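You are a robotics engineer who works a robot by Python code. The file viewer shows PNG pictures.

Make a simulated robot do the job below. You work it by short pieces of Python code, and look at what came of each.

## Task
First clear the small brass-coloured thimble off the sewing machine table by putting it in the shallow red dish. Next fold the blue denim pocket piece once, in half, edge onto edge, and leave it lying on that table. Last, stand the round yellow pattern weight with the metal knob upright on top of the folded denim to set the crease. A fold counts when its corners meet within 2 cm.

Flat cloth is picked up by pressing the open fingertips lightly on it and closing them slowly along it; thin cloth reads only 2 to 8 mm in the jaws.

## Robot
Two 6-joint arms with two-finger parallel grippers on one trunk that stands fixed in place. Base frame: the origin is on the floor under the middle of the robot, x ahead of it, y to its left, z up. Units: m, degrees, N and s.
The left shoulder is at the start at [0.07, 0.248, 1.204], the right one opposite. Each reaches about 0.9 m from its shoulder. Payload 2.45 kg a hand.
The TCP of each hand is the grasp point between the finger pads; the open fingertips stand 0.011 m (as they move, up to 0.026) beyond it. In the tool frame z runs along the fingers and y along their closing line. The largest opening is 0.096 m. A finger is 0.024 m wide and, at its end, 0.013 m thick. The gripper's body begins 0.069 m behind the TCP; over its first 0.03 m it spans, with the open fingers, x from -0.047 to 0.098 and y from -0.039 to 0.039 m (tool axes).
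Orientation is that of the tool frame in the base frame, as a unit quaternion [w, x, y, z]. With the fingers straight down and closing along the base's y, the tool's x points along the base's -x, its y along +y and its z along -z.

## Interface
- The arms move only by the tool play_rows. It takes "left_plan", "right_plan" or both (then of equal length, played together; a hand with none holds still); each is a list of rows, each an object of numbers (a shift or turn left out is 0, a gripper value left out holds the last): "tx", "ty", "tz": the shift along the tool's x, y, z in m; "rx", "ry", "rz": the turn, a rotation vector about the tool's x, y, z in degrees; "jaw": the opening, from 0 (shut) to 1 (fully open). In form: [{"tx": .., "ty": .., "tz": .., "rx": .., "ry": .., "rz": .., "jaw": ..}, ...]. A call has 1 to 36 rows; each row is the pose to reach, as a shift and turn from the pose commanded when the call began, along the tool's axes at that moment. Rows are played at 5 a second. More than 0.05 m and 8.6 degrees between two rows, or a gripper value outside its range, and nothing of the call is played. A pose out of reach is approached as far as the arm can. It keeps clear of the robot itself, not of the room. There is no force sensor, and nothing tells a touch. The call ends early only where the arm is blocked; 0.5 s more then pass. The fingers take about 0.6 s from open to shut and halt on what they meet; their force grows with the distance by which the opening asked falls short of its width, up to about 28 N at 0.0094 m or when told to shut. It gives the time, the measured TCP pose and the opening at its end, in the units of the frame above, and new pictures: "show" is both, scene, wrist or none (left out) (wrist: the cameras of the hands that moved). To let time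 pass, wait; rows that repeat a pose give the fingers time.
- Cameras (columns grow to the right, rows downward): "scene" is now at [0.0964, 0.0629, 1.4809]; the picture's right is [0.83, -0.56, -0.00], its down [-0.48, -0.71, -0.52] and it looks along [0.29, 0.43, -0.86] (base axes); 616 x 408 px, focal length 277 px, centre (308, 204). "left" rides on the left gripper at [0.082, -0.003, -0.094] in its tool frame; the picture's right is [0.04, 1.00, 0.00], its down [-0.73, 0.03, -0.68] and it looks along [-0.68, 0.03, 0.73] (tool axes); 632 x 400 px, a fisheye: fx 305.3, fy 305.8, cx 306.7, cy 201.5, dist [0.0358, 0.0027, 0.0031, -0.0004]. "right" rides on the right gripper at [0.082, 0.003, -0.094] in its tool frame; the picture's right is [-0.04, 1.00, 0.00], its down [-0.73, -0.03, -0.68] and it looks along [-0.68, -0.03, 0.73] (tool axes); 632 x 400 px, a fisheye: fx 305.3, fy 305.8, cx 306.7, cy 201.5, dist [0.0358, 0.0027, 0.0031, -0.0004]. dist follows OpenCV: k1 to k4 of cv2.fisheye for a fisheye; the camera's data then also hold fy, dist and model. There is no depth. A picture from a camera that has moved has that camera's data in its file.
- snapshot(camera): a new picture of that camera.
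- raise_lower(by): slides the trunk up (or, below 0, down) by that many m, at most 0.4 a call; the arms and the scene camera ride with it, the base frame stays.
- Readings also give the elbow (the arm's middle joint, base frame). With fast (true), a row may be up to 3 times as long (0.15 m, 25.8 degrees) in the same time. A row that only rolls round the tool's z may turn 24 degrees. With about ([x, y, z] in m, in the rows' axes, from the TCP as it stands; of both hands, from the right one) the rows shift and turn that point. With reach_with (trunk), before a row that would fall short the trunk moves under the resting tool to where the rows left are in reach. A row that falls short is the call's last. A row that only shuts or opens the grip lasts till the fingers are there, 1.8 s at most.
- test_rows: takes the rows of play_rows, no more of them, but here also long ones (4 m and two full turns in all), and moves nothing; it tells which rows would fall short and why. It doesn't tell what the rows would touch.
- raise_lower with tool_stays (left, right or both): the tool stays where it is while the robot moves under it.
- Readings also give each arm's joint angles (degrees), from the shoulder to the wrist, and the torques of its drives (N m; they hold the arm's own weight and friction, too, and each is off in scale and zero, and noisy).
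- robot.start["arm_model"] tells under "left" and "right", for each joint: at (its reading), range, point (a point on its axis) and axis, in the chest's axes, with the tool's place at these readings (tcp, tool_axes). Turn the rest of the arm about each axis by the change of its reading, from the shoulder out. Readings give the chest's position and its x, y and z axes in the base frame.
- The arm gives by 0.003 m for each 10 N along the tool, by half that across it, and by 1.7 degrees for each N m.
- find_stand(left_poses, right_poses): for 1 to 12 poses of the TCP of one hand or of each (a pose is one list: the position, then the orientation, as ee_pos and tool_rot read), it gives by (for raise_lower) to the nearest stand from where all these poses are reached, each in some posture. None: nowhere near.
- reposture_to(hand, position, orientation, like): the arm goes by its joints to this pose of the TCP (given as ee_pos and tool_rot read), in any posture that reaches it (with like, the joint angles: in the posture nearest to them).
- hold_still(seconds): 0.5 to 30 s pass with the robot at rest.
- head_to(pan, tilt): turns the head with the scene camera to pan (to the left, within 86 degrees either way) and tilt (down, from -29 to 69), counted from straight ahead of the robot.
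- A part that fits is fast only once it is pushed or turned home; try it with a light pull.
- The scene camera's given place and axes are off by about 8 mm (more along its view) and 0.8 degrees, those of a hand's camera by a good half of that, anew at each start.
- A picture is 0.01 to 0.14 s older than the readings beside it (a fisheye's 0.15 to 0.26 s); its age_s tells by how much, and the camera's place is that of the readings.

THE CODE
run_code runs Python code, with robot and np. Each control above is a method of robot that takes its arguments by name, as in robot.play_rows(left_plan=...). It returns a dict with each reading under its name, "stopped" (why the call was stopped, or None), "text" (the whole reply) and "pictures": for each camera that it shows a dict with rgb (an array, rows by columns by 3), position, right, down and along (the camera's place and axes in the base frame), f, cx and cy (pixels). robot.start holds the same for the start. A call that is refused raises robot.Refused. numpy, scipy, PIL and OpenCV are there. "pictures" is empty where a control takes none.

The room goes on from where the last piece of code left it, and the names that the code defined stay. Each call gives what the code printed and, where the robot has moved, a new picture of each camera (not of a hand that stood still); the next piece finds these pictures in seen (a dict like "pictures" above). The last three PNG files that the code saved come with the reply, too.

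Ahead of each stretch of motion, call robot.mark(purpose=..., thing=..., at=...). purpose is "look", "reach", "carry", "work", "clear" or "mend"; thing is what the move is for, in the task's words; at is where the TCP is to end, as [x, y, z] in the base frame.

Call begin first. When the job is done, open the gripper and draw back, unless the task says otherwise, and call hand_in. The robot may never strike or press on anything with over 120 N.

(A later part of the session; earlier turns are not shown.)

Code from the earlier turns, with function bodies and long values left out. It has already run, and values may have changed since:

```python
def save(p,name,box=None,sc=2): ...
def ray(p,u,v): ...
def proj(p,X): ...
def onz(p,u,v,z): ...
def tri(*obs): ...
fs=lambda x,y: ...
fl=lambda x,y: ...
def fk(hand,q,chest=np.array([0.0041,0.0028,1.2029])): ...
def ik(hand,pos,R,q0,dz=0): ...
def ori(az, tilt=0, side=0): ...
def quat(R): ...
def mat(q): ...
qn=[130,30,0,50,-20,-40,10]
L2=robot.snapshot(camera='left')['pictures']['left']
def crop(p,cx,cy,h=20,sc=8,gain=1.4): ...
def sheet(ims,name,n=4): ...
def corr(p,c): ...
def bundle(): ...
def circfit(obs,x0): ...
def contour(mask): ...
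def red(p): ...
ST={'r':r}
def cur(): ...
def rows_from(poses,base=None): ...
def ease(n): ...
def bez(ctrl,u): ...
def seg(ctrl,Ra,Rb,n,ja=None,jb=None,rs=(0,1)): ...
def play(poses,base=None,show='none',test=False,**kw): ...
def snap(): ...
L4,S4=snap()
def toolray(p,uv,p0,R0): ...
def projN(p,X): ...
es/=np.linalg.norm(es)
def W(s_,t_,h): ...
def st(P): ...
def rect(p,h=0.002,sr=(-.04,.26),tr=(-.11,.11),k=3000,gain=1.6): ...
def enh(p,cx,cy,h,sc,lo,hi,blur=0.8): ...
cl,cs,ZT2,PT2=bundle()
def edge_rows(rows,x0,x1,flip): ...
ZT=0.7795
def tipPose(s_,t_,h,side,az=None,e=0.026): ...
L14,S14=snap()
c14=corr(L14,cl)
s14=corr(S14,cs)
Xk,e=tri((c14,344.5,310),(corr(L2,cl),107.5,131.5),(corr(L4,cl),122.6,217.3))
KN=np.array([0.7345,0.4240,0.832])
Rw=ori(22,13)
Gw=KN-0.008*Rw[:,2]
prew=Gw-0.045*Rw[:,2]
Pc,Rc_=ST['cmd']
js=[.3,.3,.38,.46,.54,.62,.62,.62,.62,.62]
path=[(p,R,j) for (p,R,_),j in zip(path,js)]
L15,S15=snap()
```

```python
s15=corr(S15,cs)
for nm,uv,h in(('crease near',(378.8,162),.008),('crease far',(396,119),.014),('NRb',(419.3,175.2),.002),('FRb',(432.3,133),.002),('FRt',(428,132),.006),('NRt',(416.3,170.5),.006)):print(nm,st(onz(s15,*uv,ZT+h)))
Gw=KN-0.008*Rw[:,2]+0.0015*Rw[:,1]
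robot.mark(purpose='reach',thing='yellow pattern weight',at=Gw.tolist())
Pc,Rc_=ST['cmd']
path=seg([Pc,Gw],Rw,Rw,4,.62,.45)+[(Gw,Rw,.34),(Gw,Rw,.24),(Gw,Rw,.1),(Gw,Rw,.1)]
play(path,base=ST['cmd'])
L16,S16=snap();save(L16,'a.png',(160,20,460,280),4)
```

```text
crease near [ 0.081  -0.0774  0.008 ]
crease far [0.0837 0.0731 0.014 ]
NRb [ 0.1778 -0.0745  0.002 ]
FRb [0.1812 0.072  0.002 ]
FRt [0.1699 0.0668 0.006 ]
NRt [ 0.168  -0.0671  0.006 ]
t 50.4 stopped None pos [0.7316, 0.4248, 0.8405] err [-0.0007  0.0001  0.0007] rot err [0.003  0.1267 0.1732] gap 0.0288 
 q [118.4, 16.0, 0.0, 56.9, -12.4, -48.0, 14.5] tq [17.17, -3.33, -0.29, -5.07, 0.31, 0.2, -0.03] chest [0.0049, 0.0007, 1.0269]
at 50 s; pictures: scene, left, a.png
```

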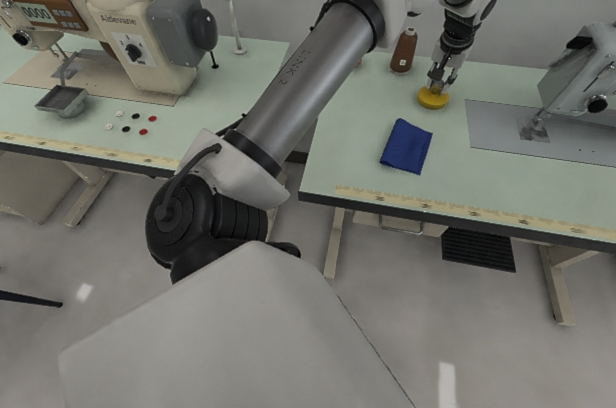

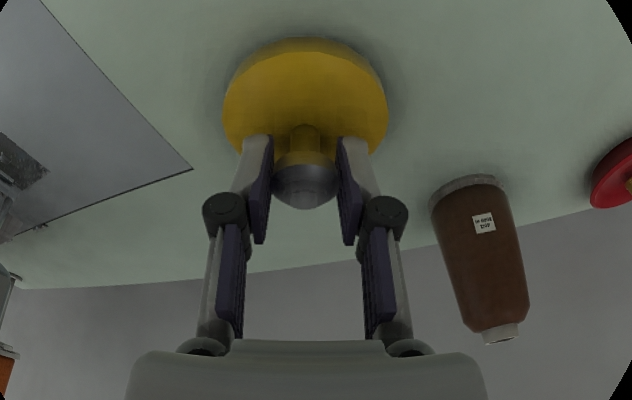

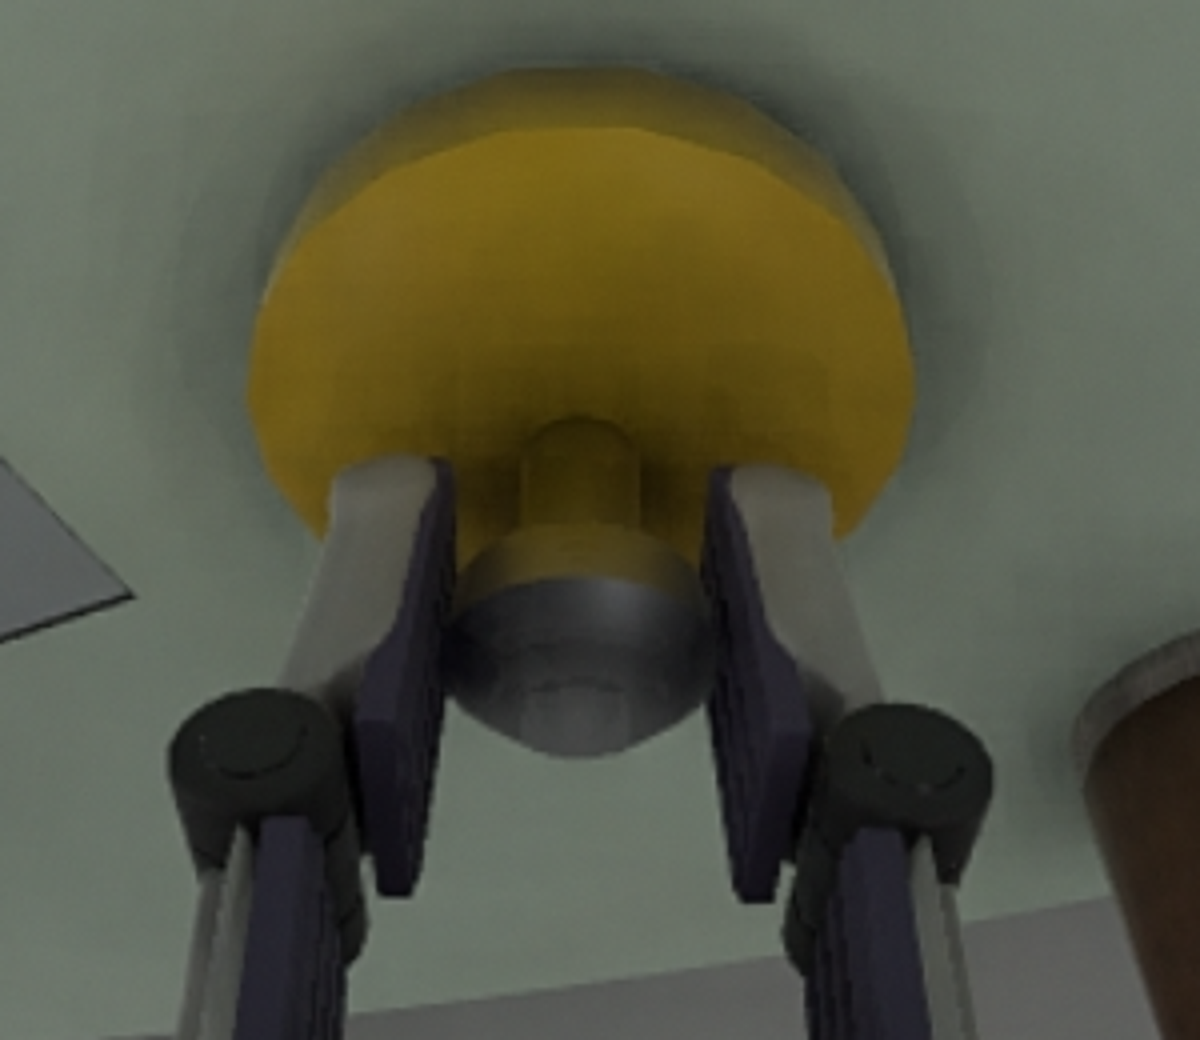

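```python
off=Gw-np.array([KN[0],KN[1],ZT])-0.0015*Rw[:,1]
Tw=W(.127,-.001,.005)+off
robot.mark(purpose='carry',thing='yellow pattern weight',at=Tw.tolist())
Hw=Tw+[0,0,.032]
path=seg([Gw,Gw+[0,0,.07],Hw+[0.02,0.01,.035],Hw],Rw,Rw,12)
play(path,base=ST['cmd'])
L17,S17=snap();save(L17,'a.png');crop(S17,410,140,45,11,1.7).save('b.png')
```

```text
t 53.3 stopped None pos [0.5485, 0.3307, 0.8775] err [ 0.0005 -0.0009  0.0007] rot err [0.0247 0.0149 0.1707] gap 0.0288 
 q [147.1, 12.8, 0.0, 112.2, -34.5, -25.0, 44.3] tq [15.43, -2.7, -0.1, -5.2, -0.14, 0.49, 0.04] chest [0.0056, 0.0006, 1.0269]
at 53 s; pictures: scene, left, a.png, b.png
```

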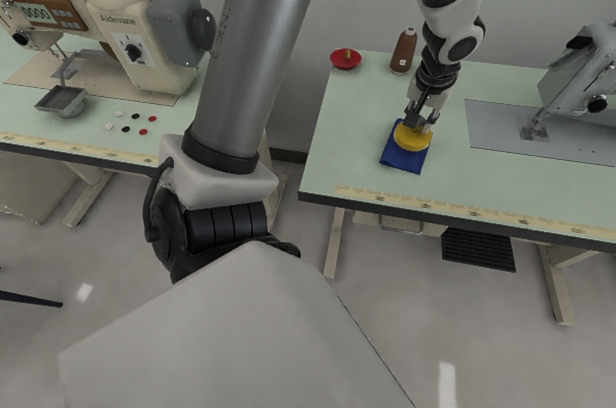

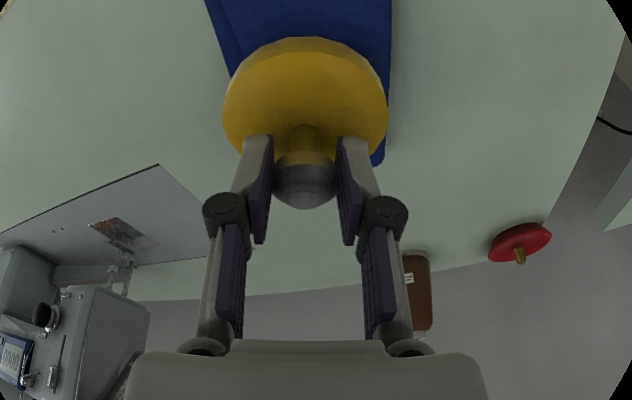

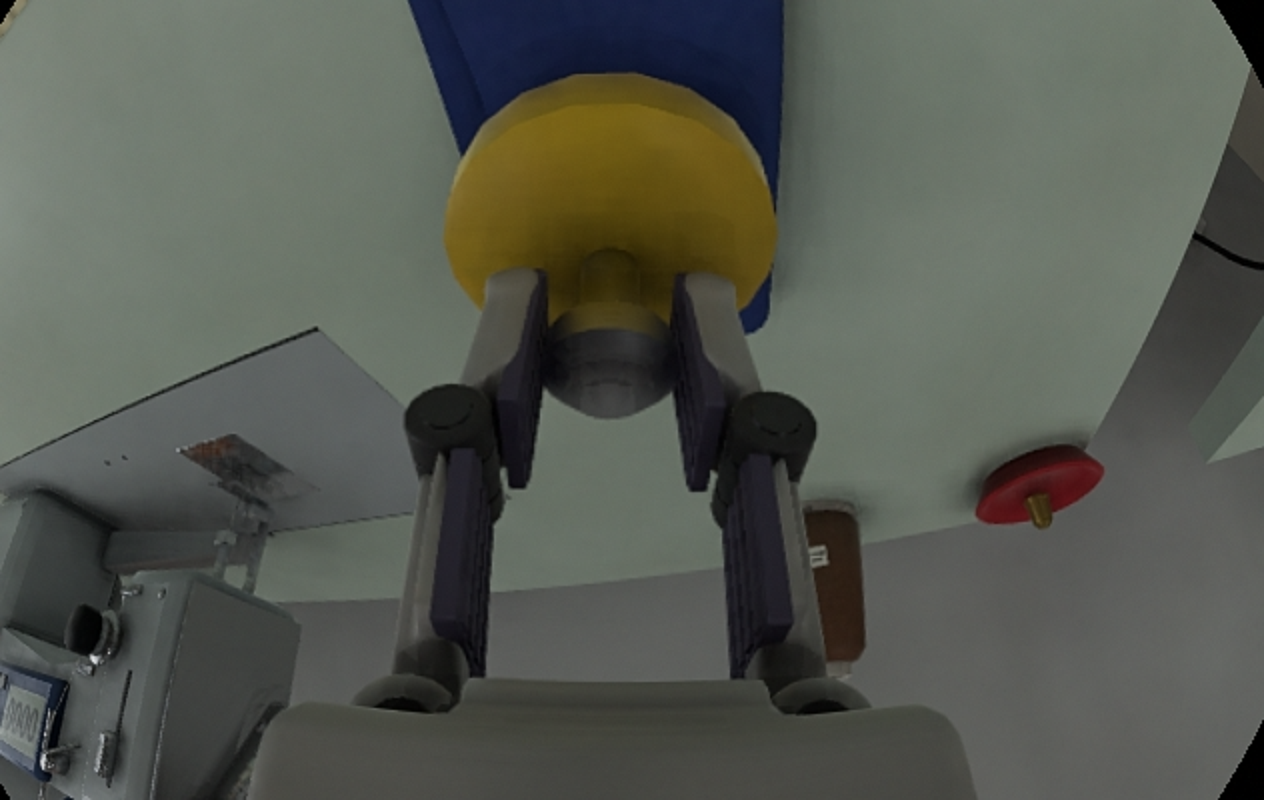

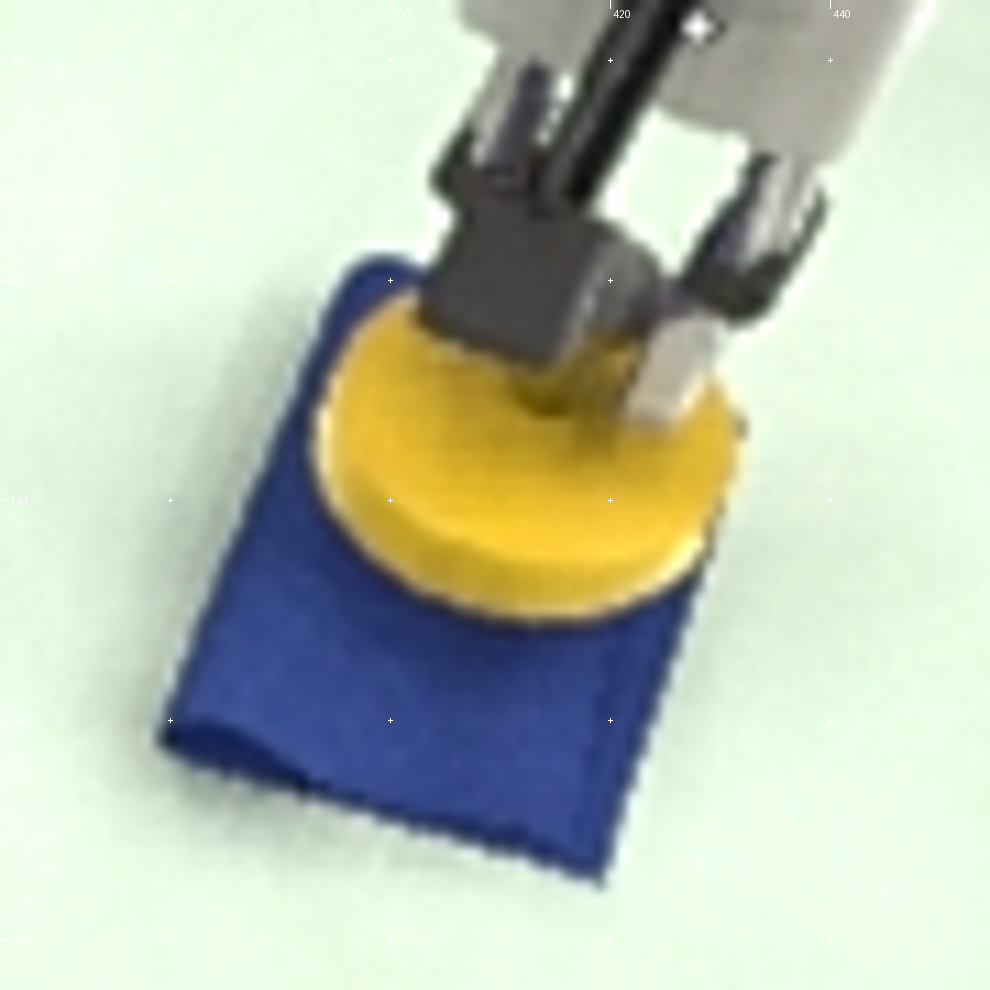

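```python
Tw2=Tw-0.003*es;Tw2[2]=0.8425
path=[(Tw2+[0,0,h],Rw,None) for h in(.027,.02,.014,.009,.005,.002,0)]
play(path,base=ST['cmd'])
L18,S18=snap();save(L18,'a.png');crop(S18,410,140,45,11,1.7).save('b.png')
```

```text
t 55.1 stopped None pos [0.545, 0.3322, 0.8427] err [-0.0014 -0.0019  0.0002] rot err [0.0247 0.0149 0.1707] gap 0.0288 
 q [143.0, 13.4, 0.0, 113.1, -41.5, -20.7, 50.9] tq [15.15, -2.73, -0.31, -4.23, -0.13, 0.48, 0.02] chest [0.0063, 0.0016, 1.0264]
at 55 s; pictures: scene, left, a.png, b.png
```

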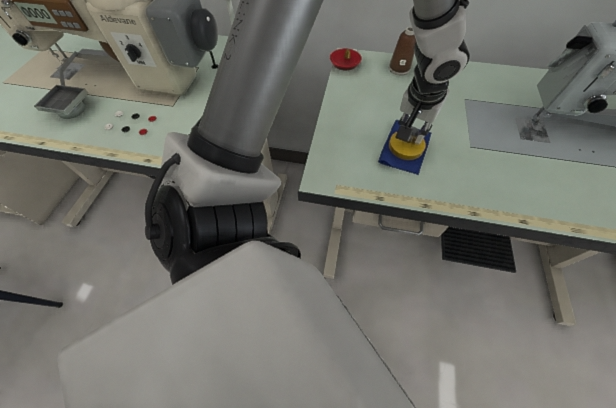

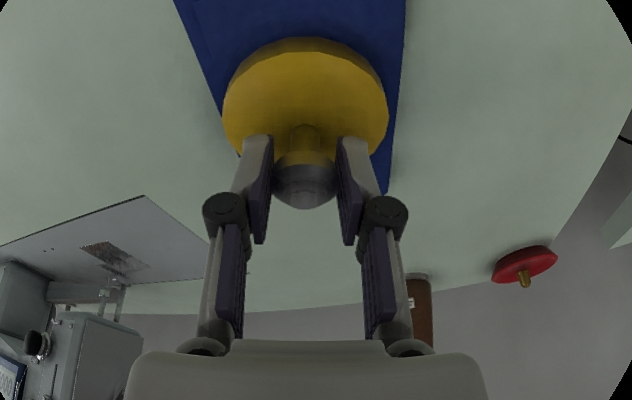

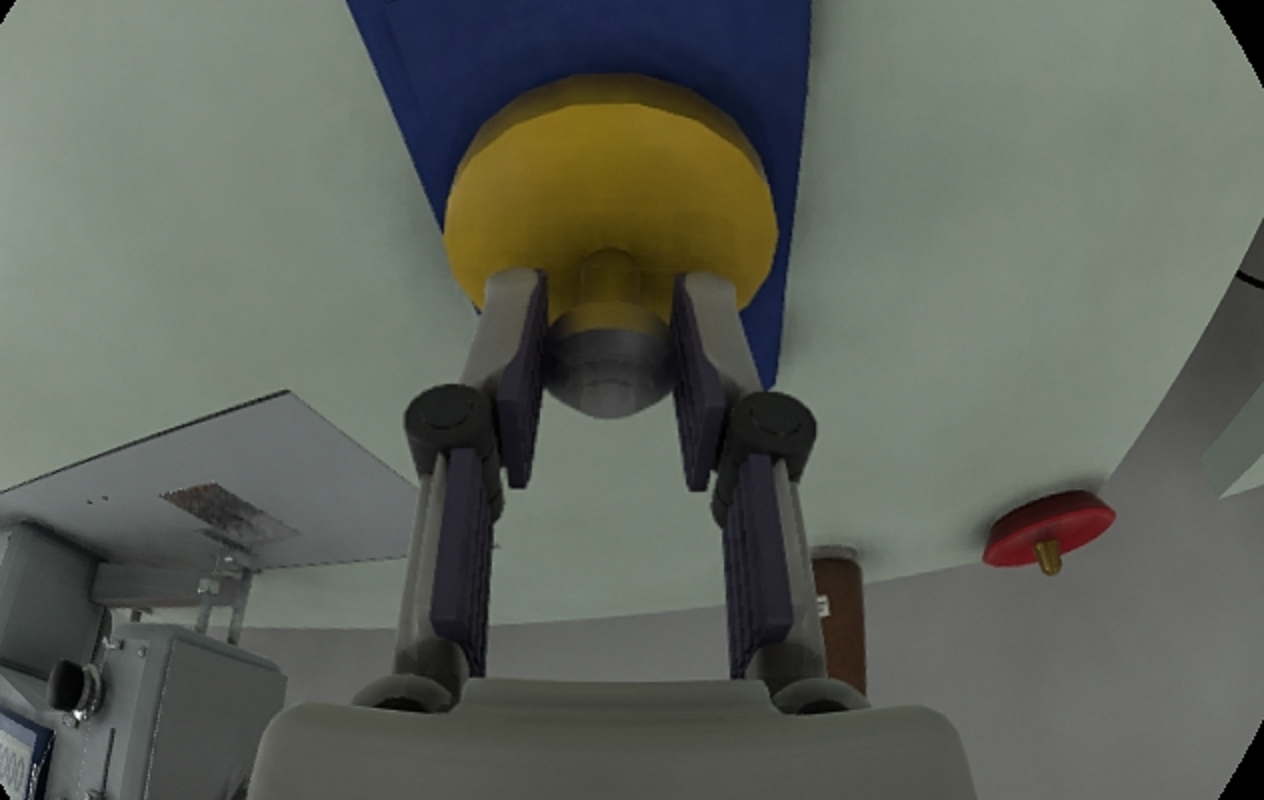

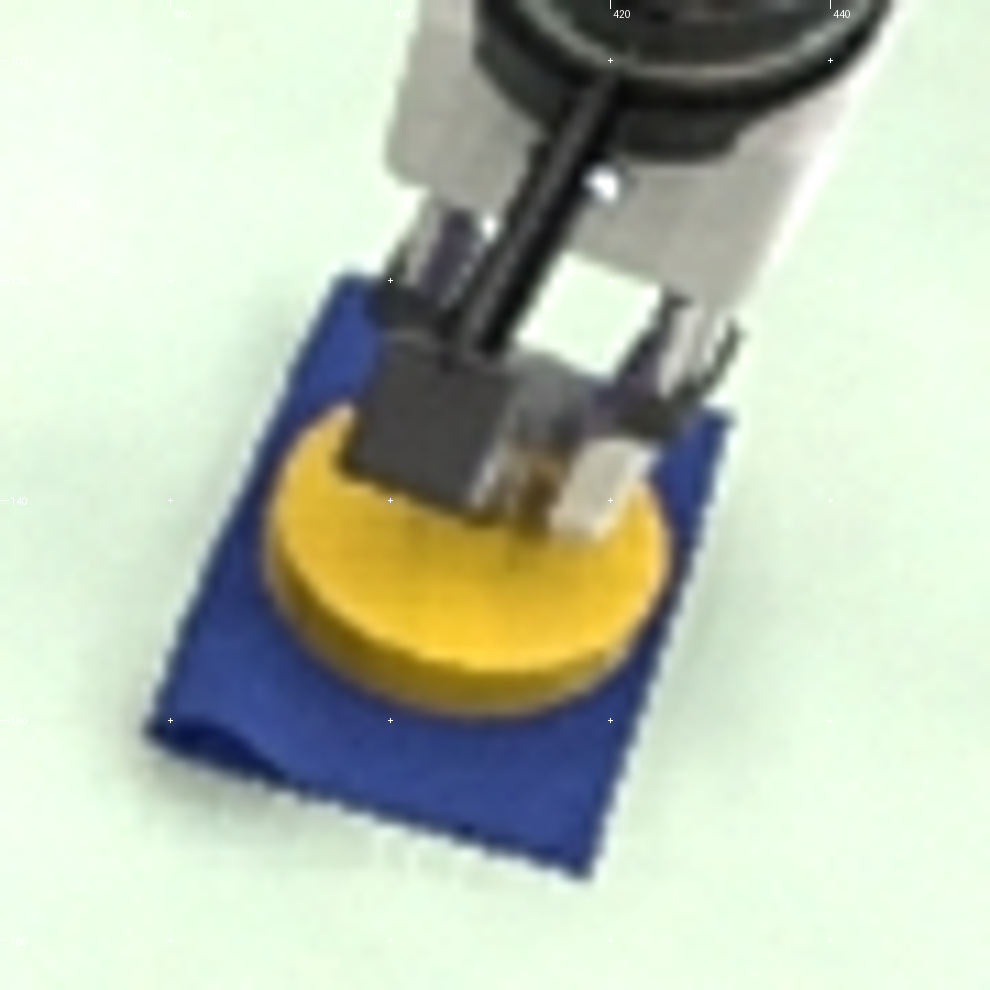

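```python
Tw3=Tw2-[0,0,.0015]
end=Tw3+np.array([-.06,-.005,.14])
robot.mark(purpose='clear',thing='yellow pattern weight',at=end.tolist())
path=[(Tw3,Rw,None),(Tw3,Rw,None),(Tw3,Rw,.26),(Tw3,Rw,.34),(Tw3,Rw,.46),(Tw3,Rw,.6)]
up=seg([Tw3,Tw3+[-.008,-.003,.09],end],Rw,ori(25,0),7)
up=[(p,R,j) for (p,R,_),j in zip(up,[.7,.8,.9,1,1,1,1])]
play(path+up,base=ST['cmd'])
L19,S19=snap();save(L19,'a.png');crop(S19,408,145,40,12,1.9).save('b.png')
rect(corr(L19,cl),h=.003,sr=(.04,.22),k=4500,gain=2.2).save('c.png')
```

```text
t 58.5 stopped None pos [0.4849, 0.3271, 0.9804] err [-0.0015 -0.002  -0.0006] rot err [ 0.0248 -0.1119  0.07  ] gap 0.0957 
 q [160.9, 15.2, 0.0, 109.8, -18.4, -51.7, 31.6] tq [9.63, -3.56, -0.26, -4.59, 0.09, -0.04, -0.03] chest [0.0052, 0.0002, 1.026]
at 58 s; pictures: scene, left, a.png, b.png, c.png
```

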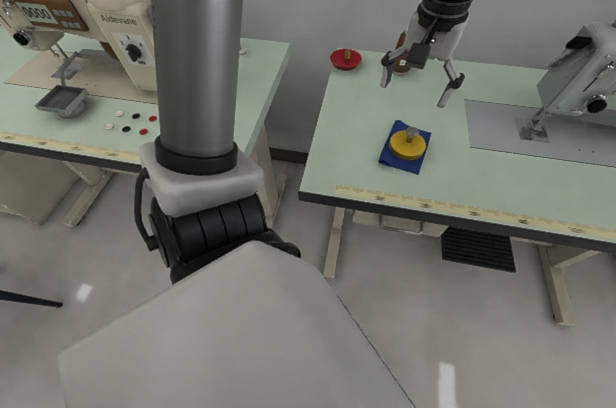

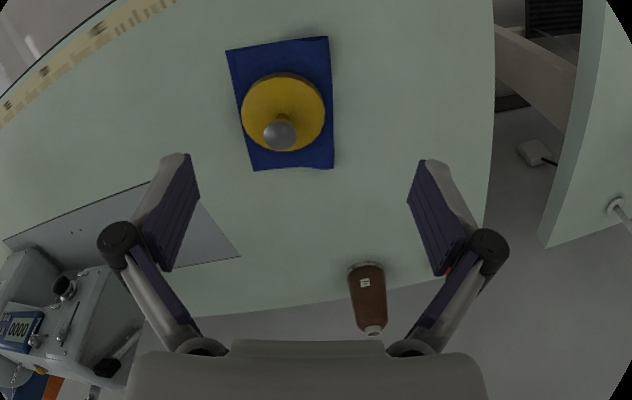

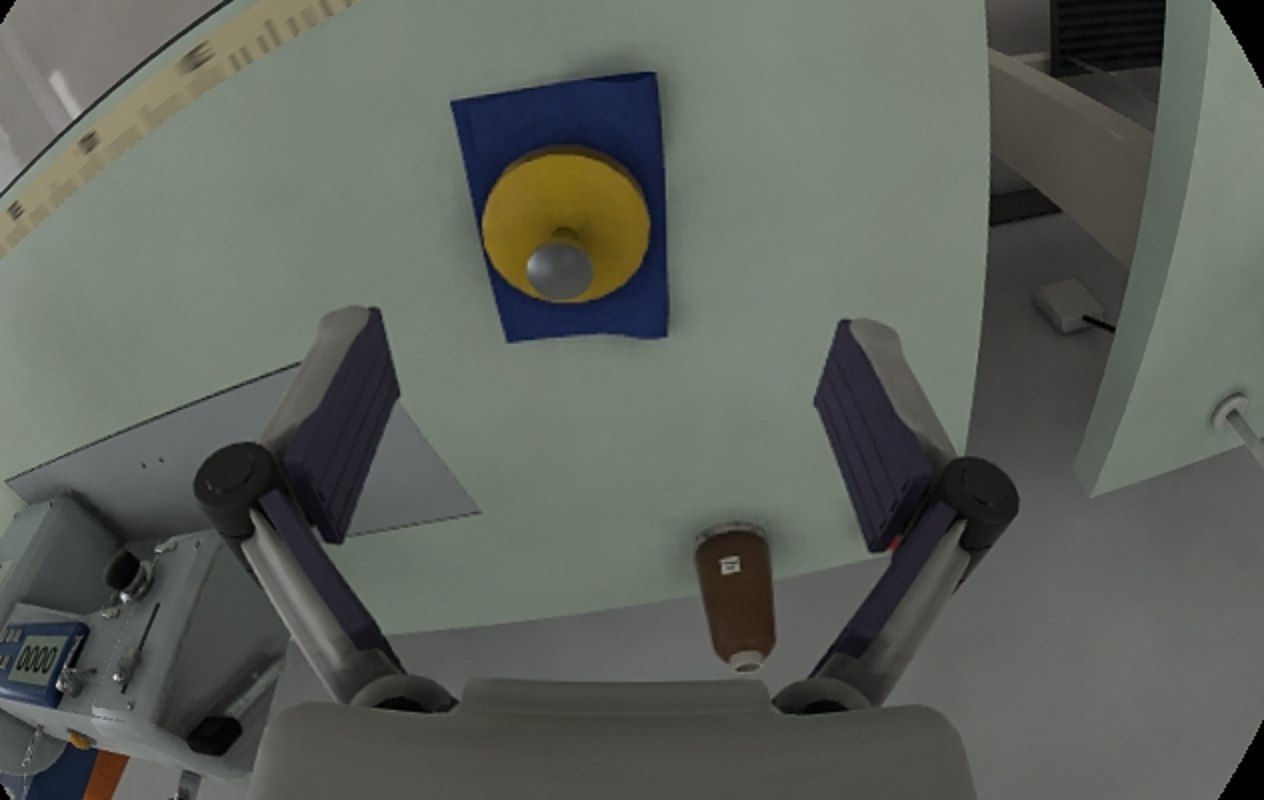

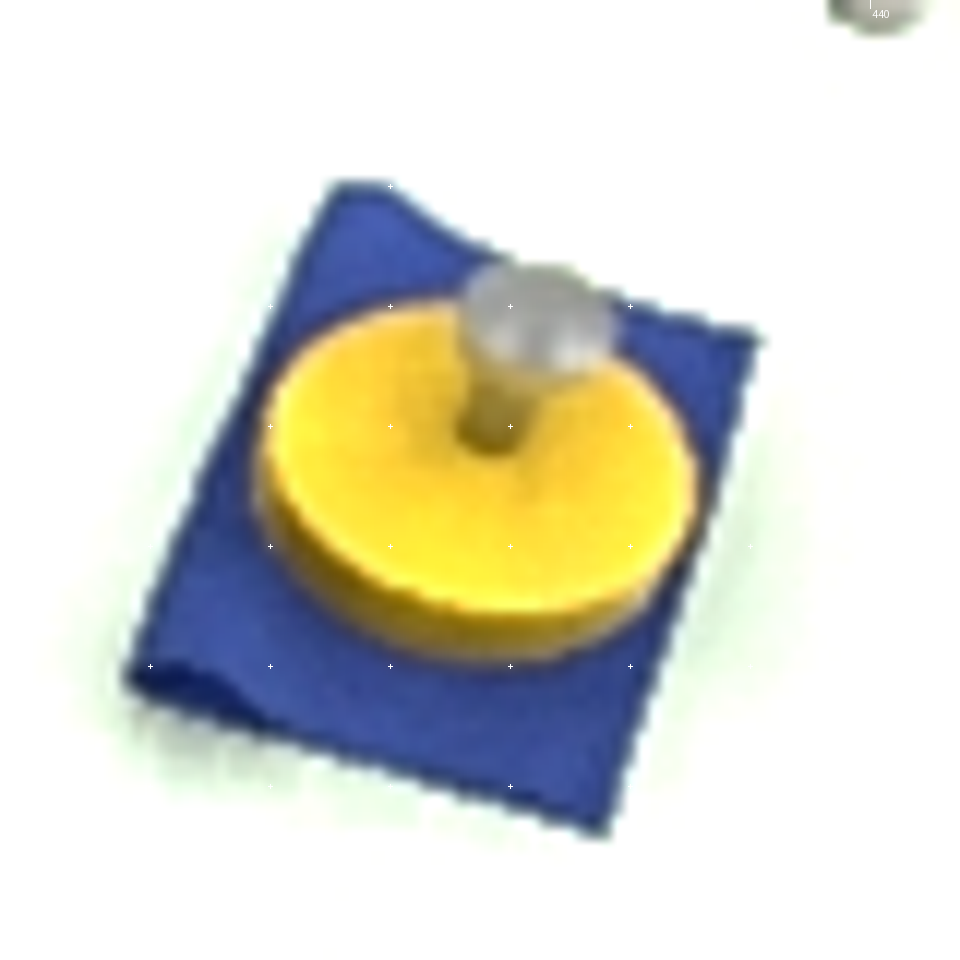

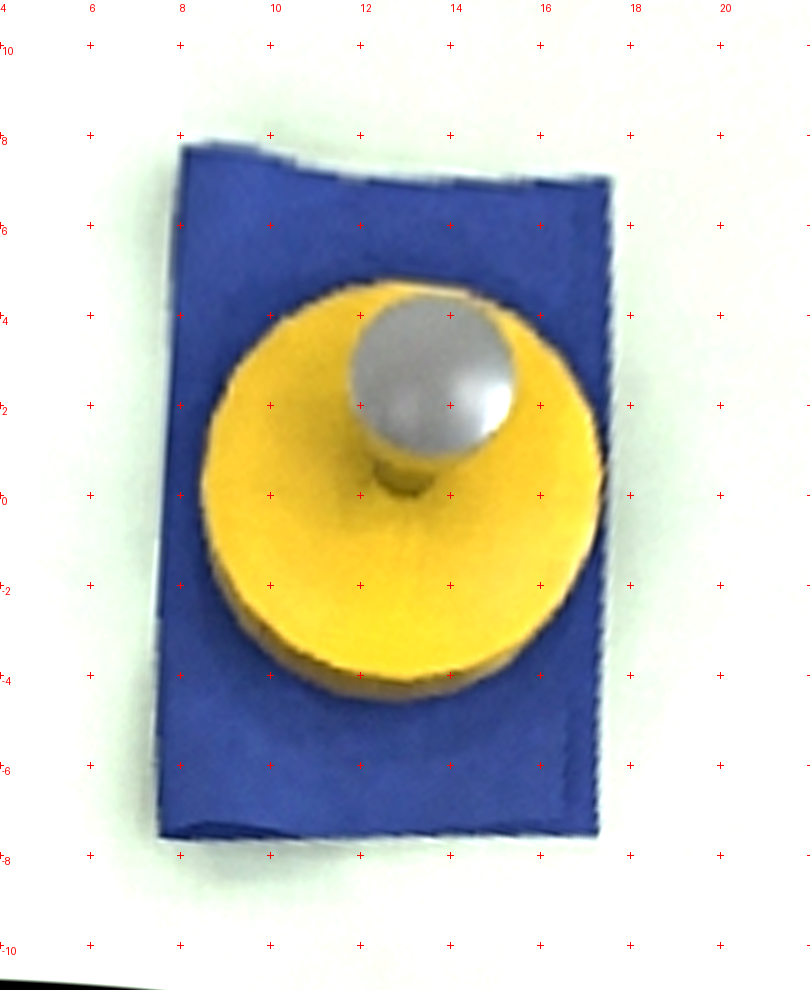

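Request:
hand_in()

```text
Handed in.
```

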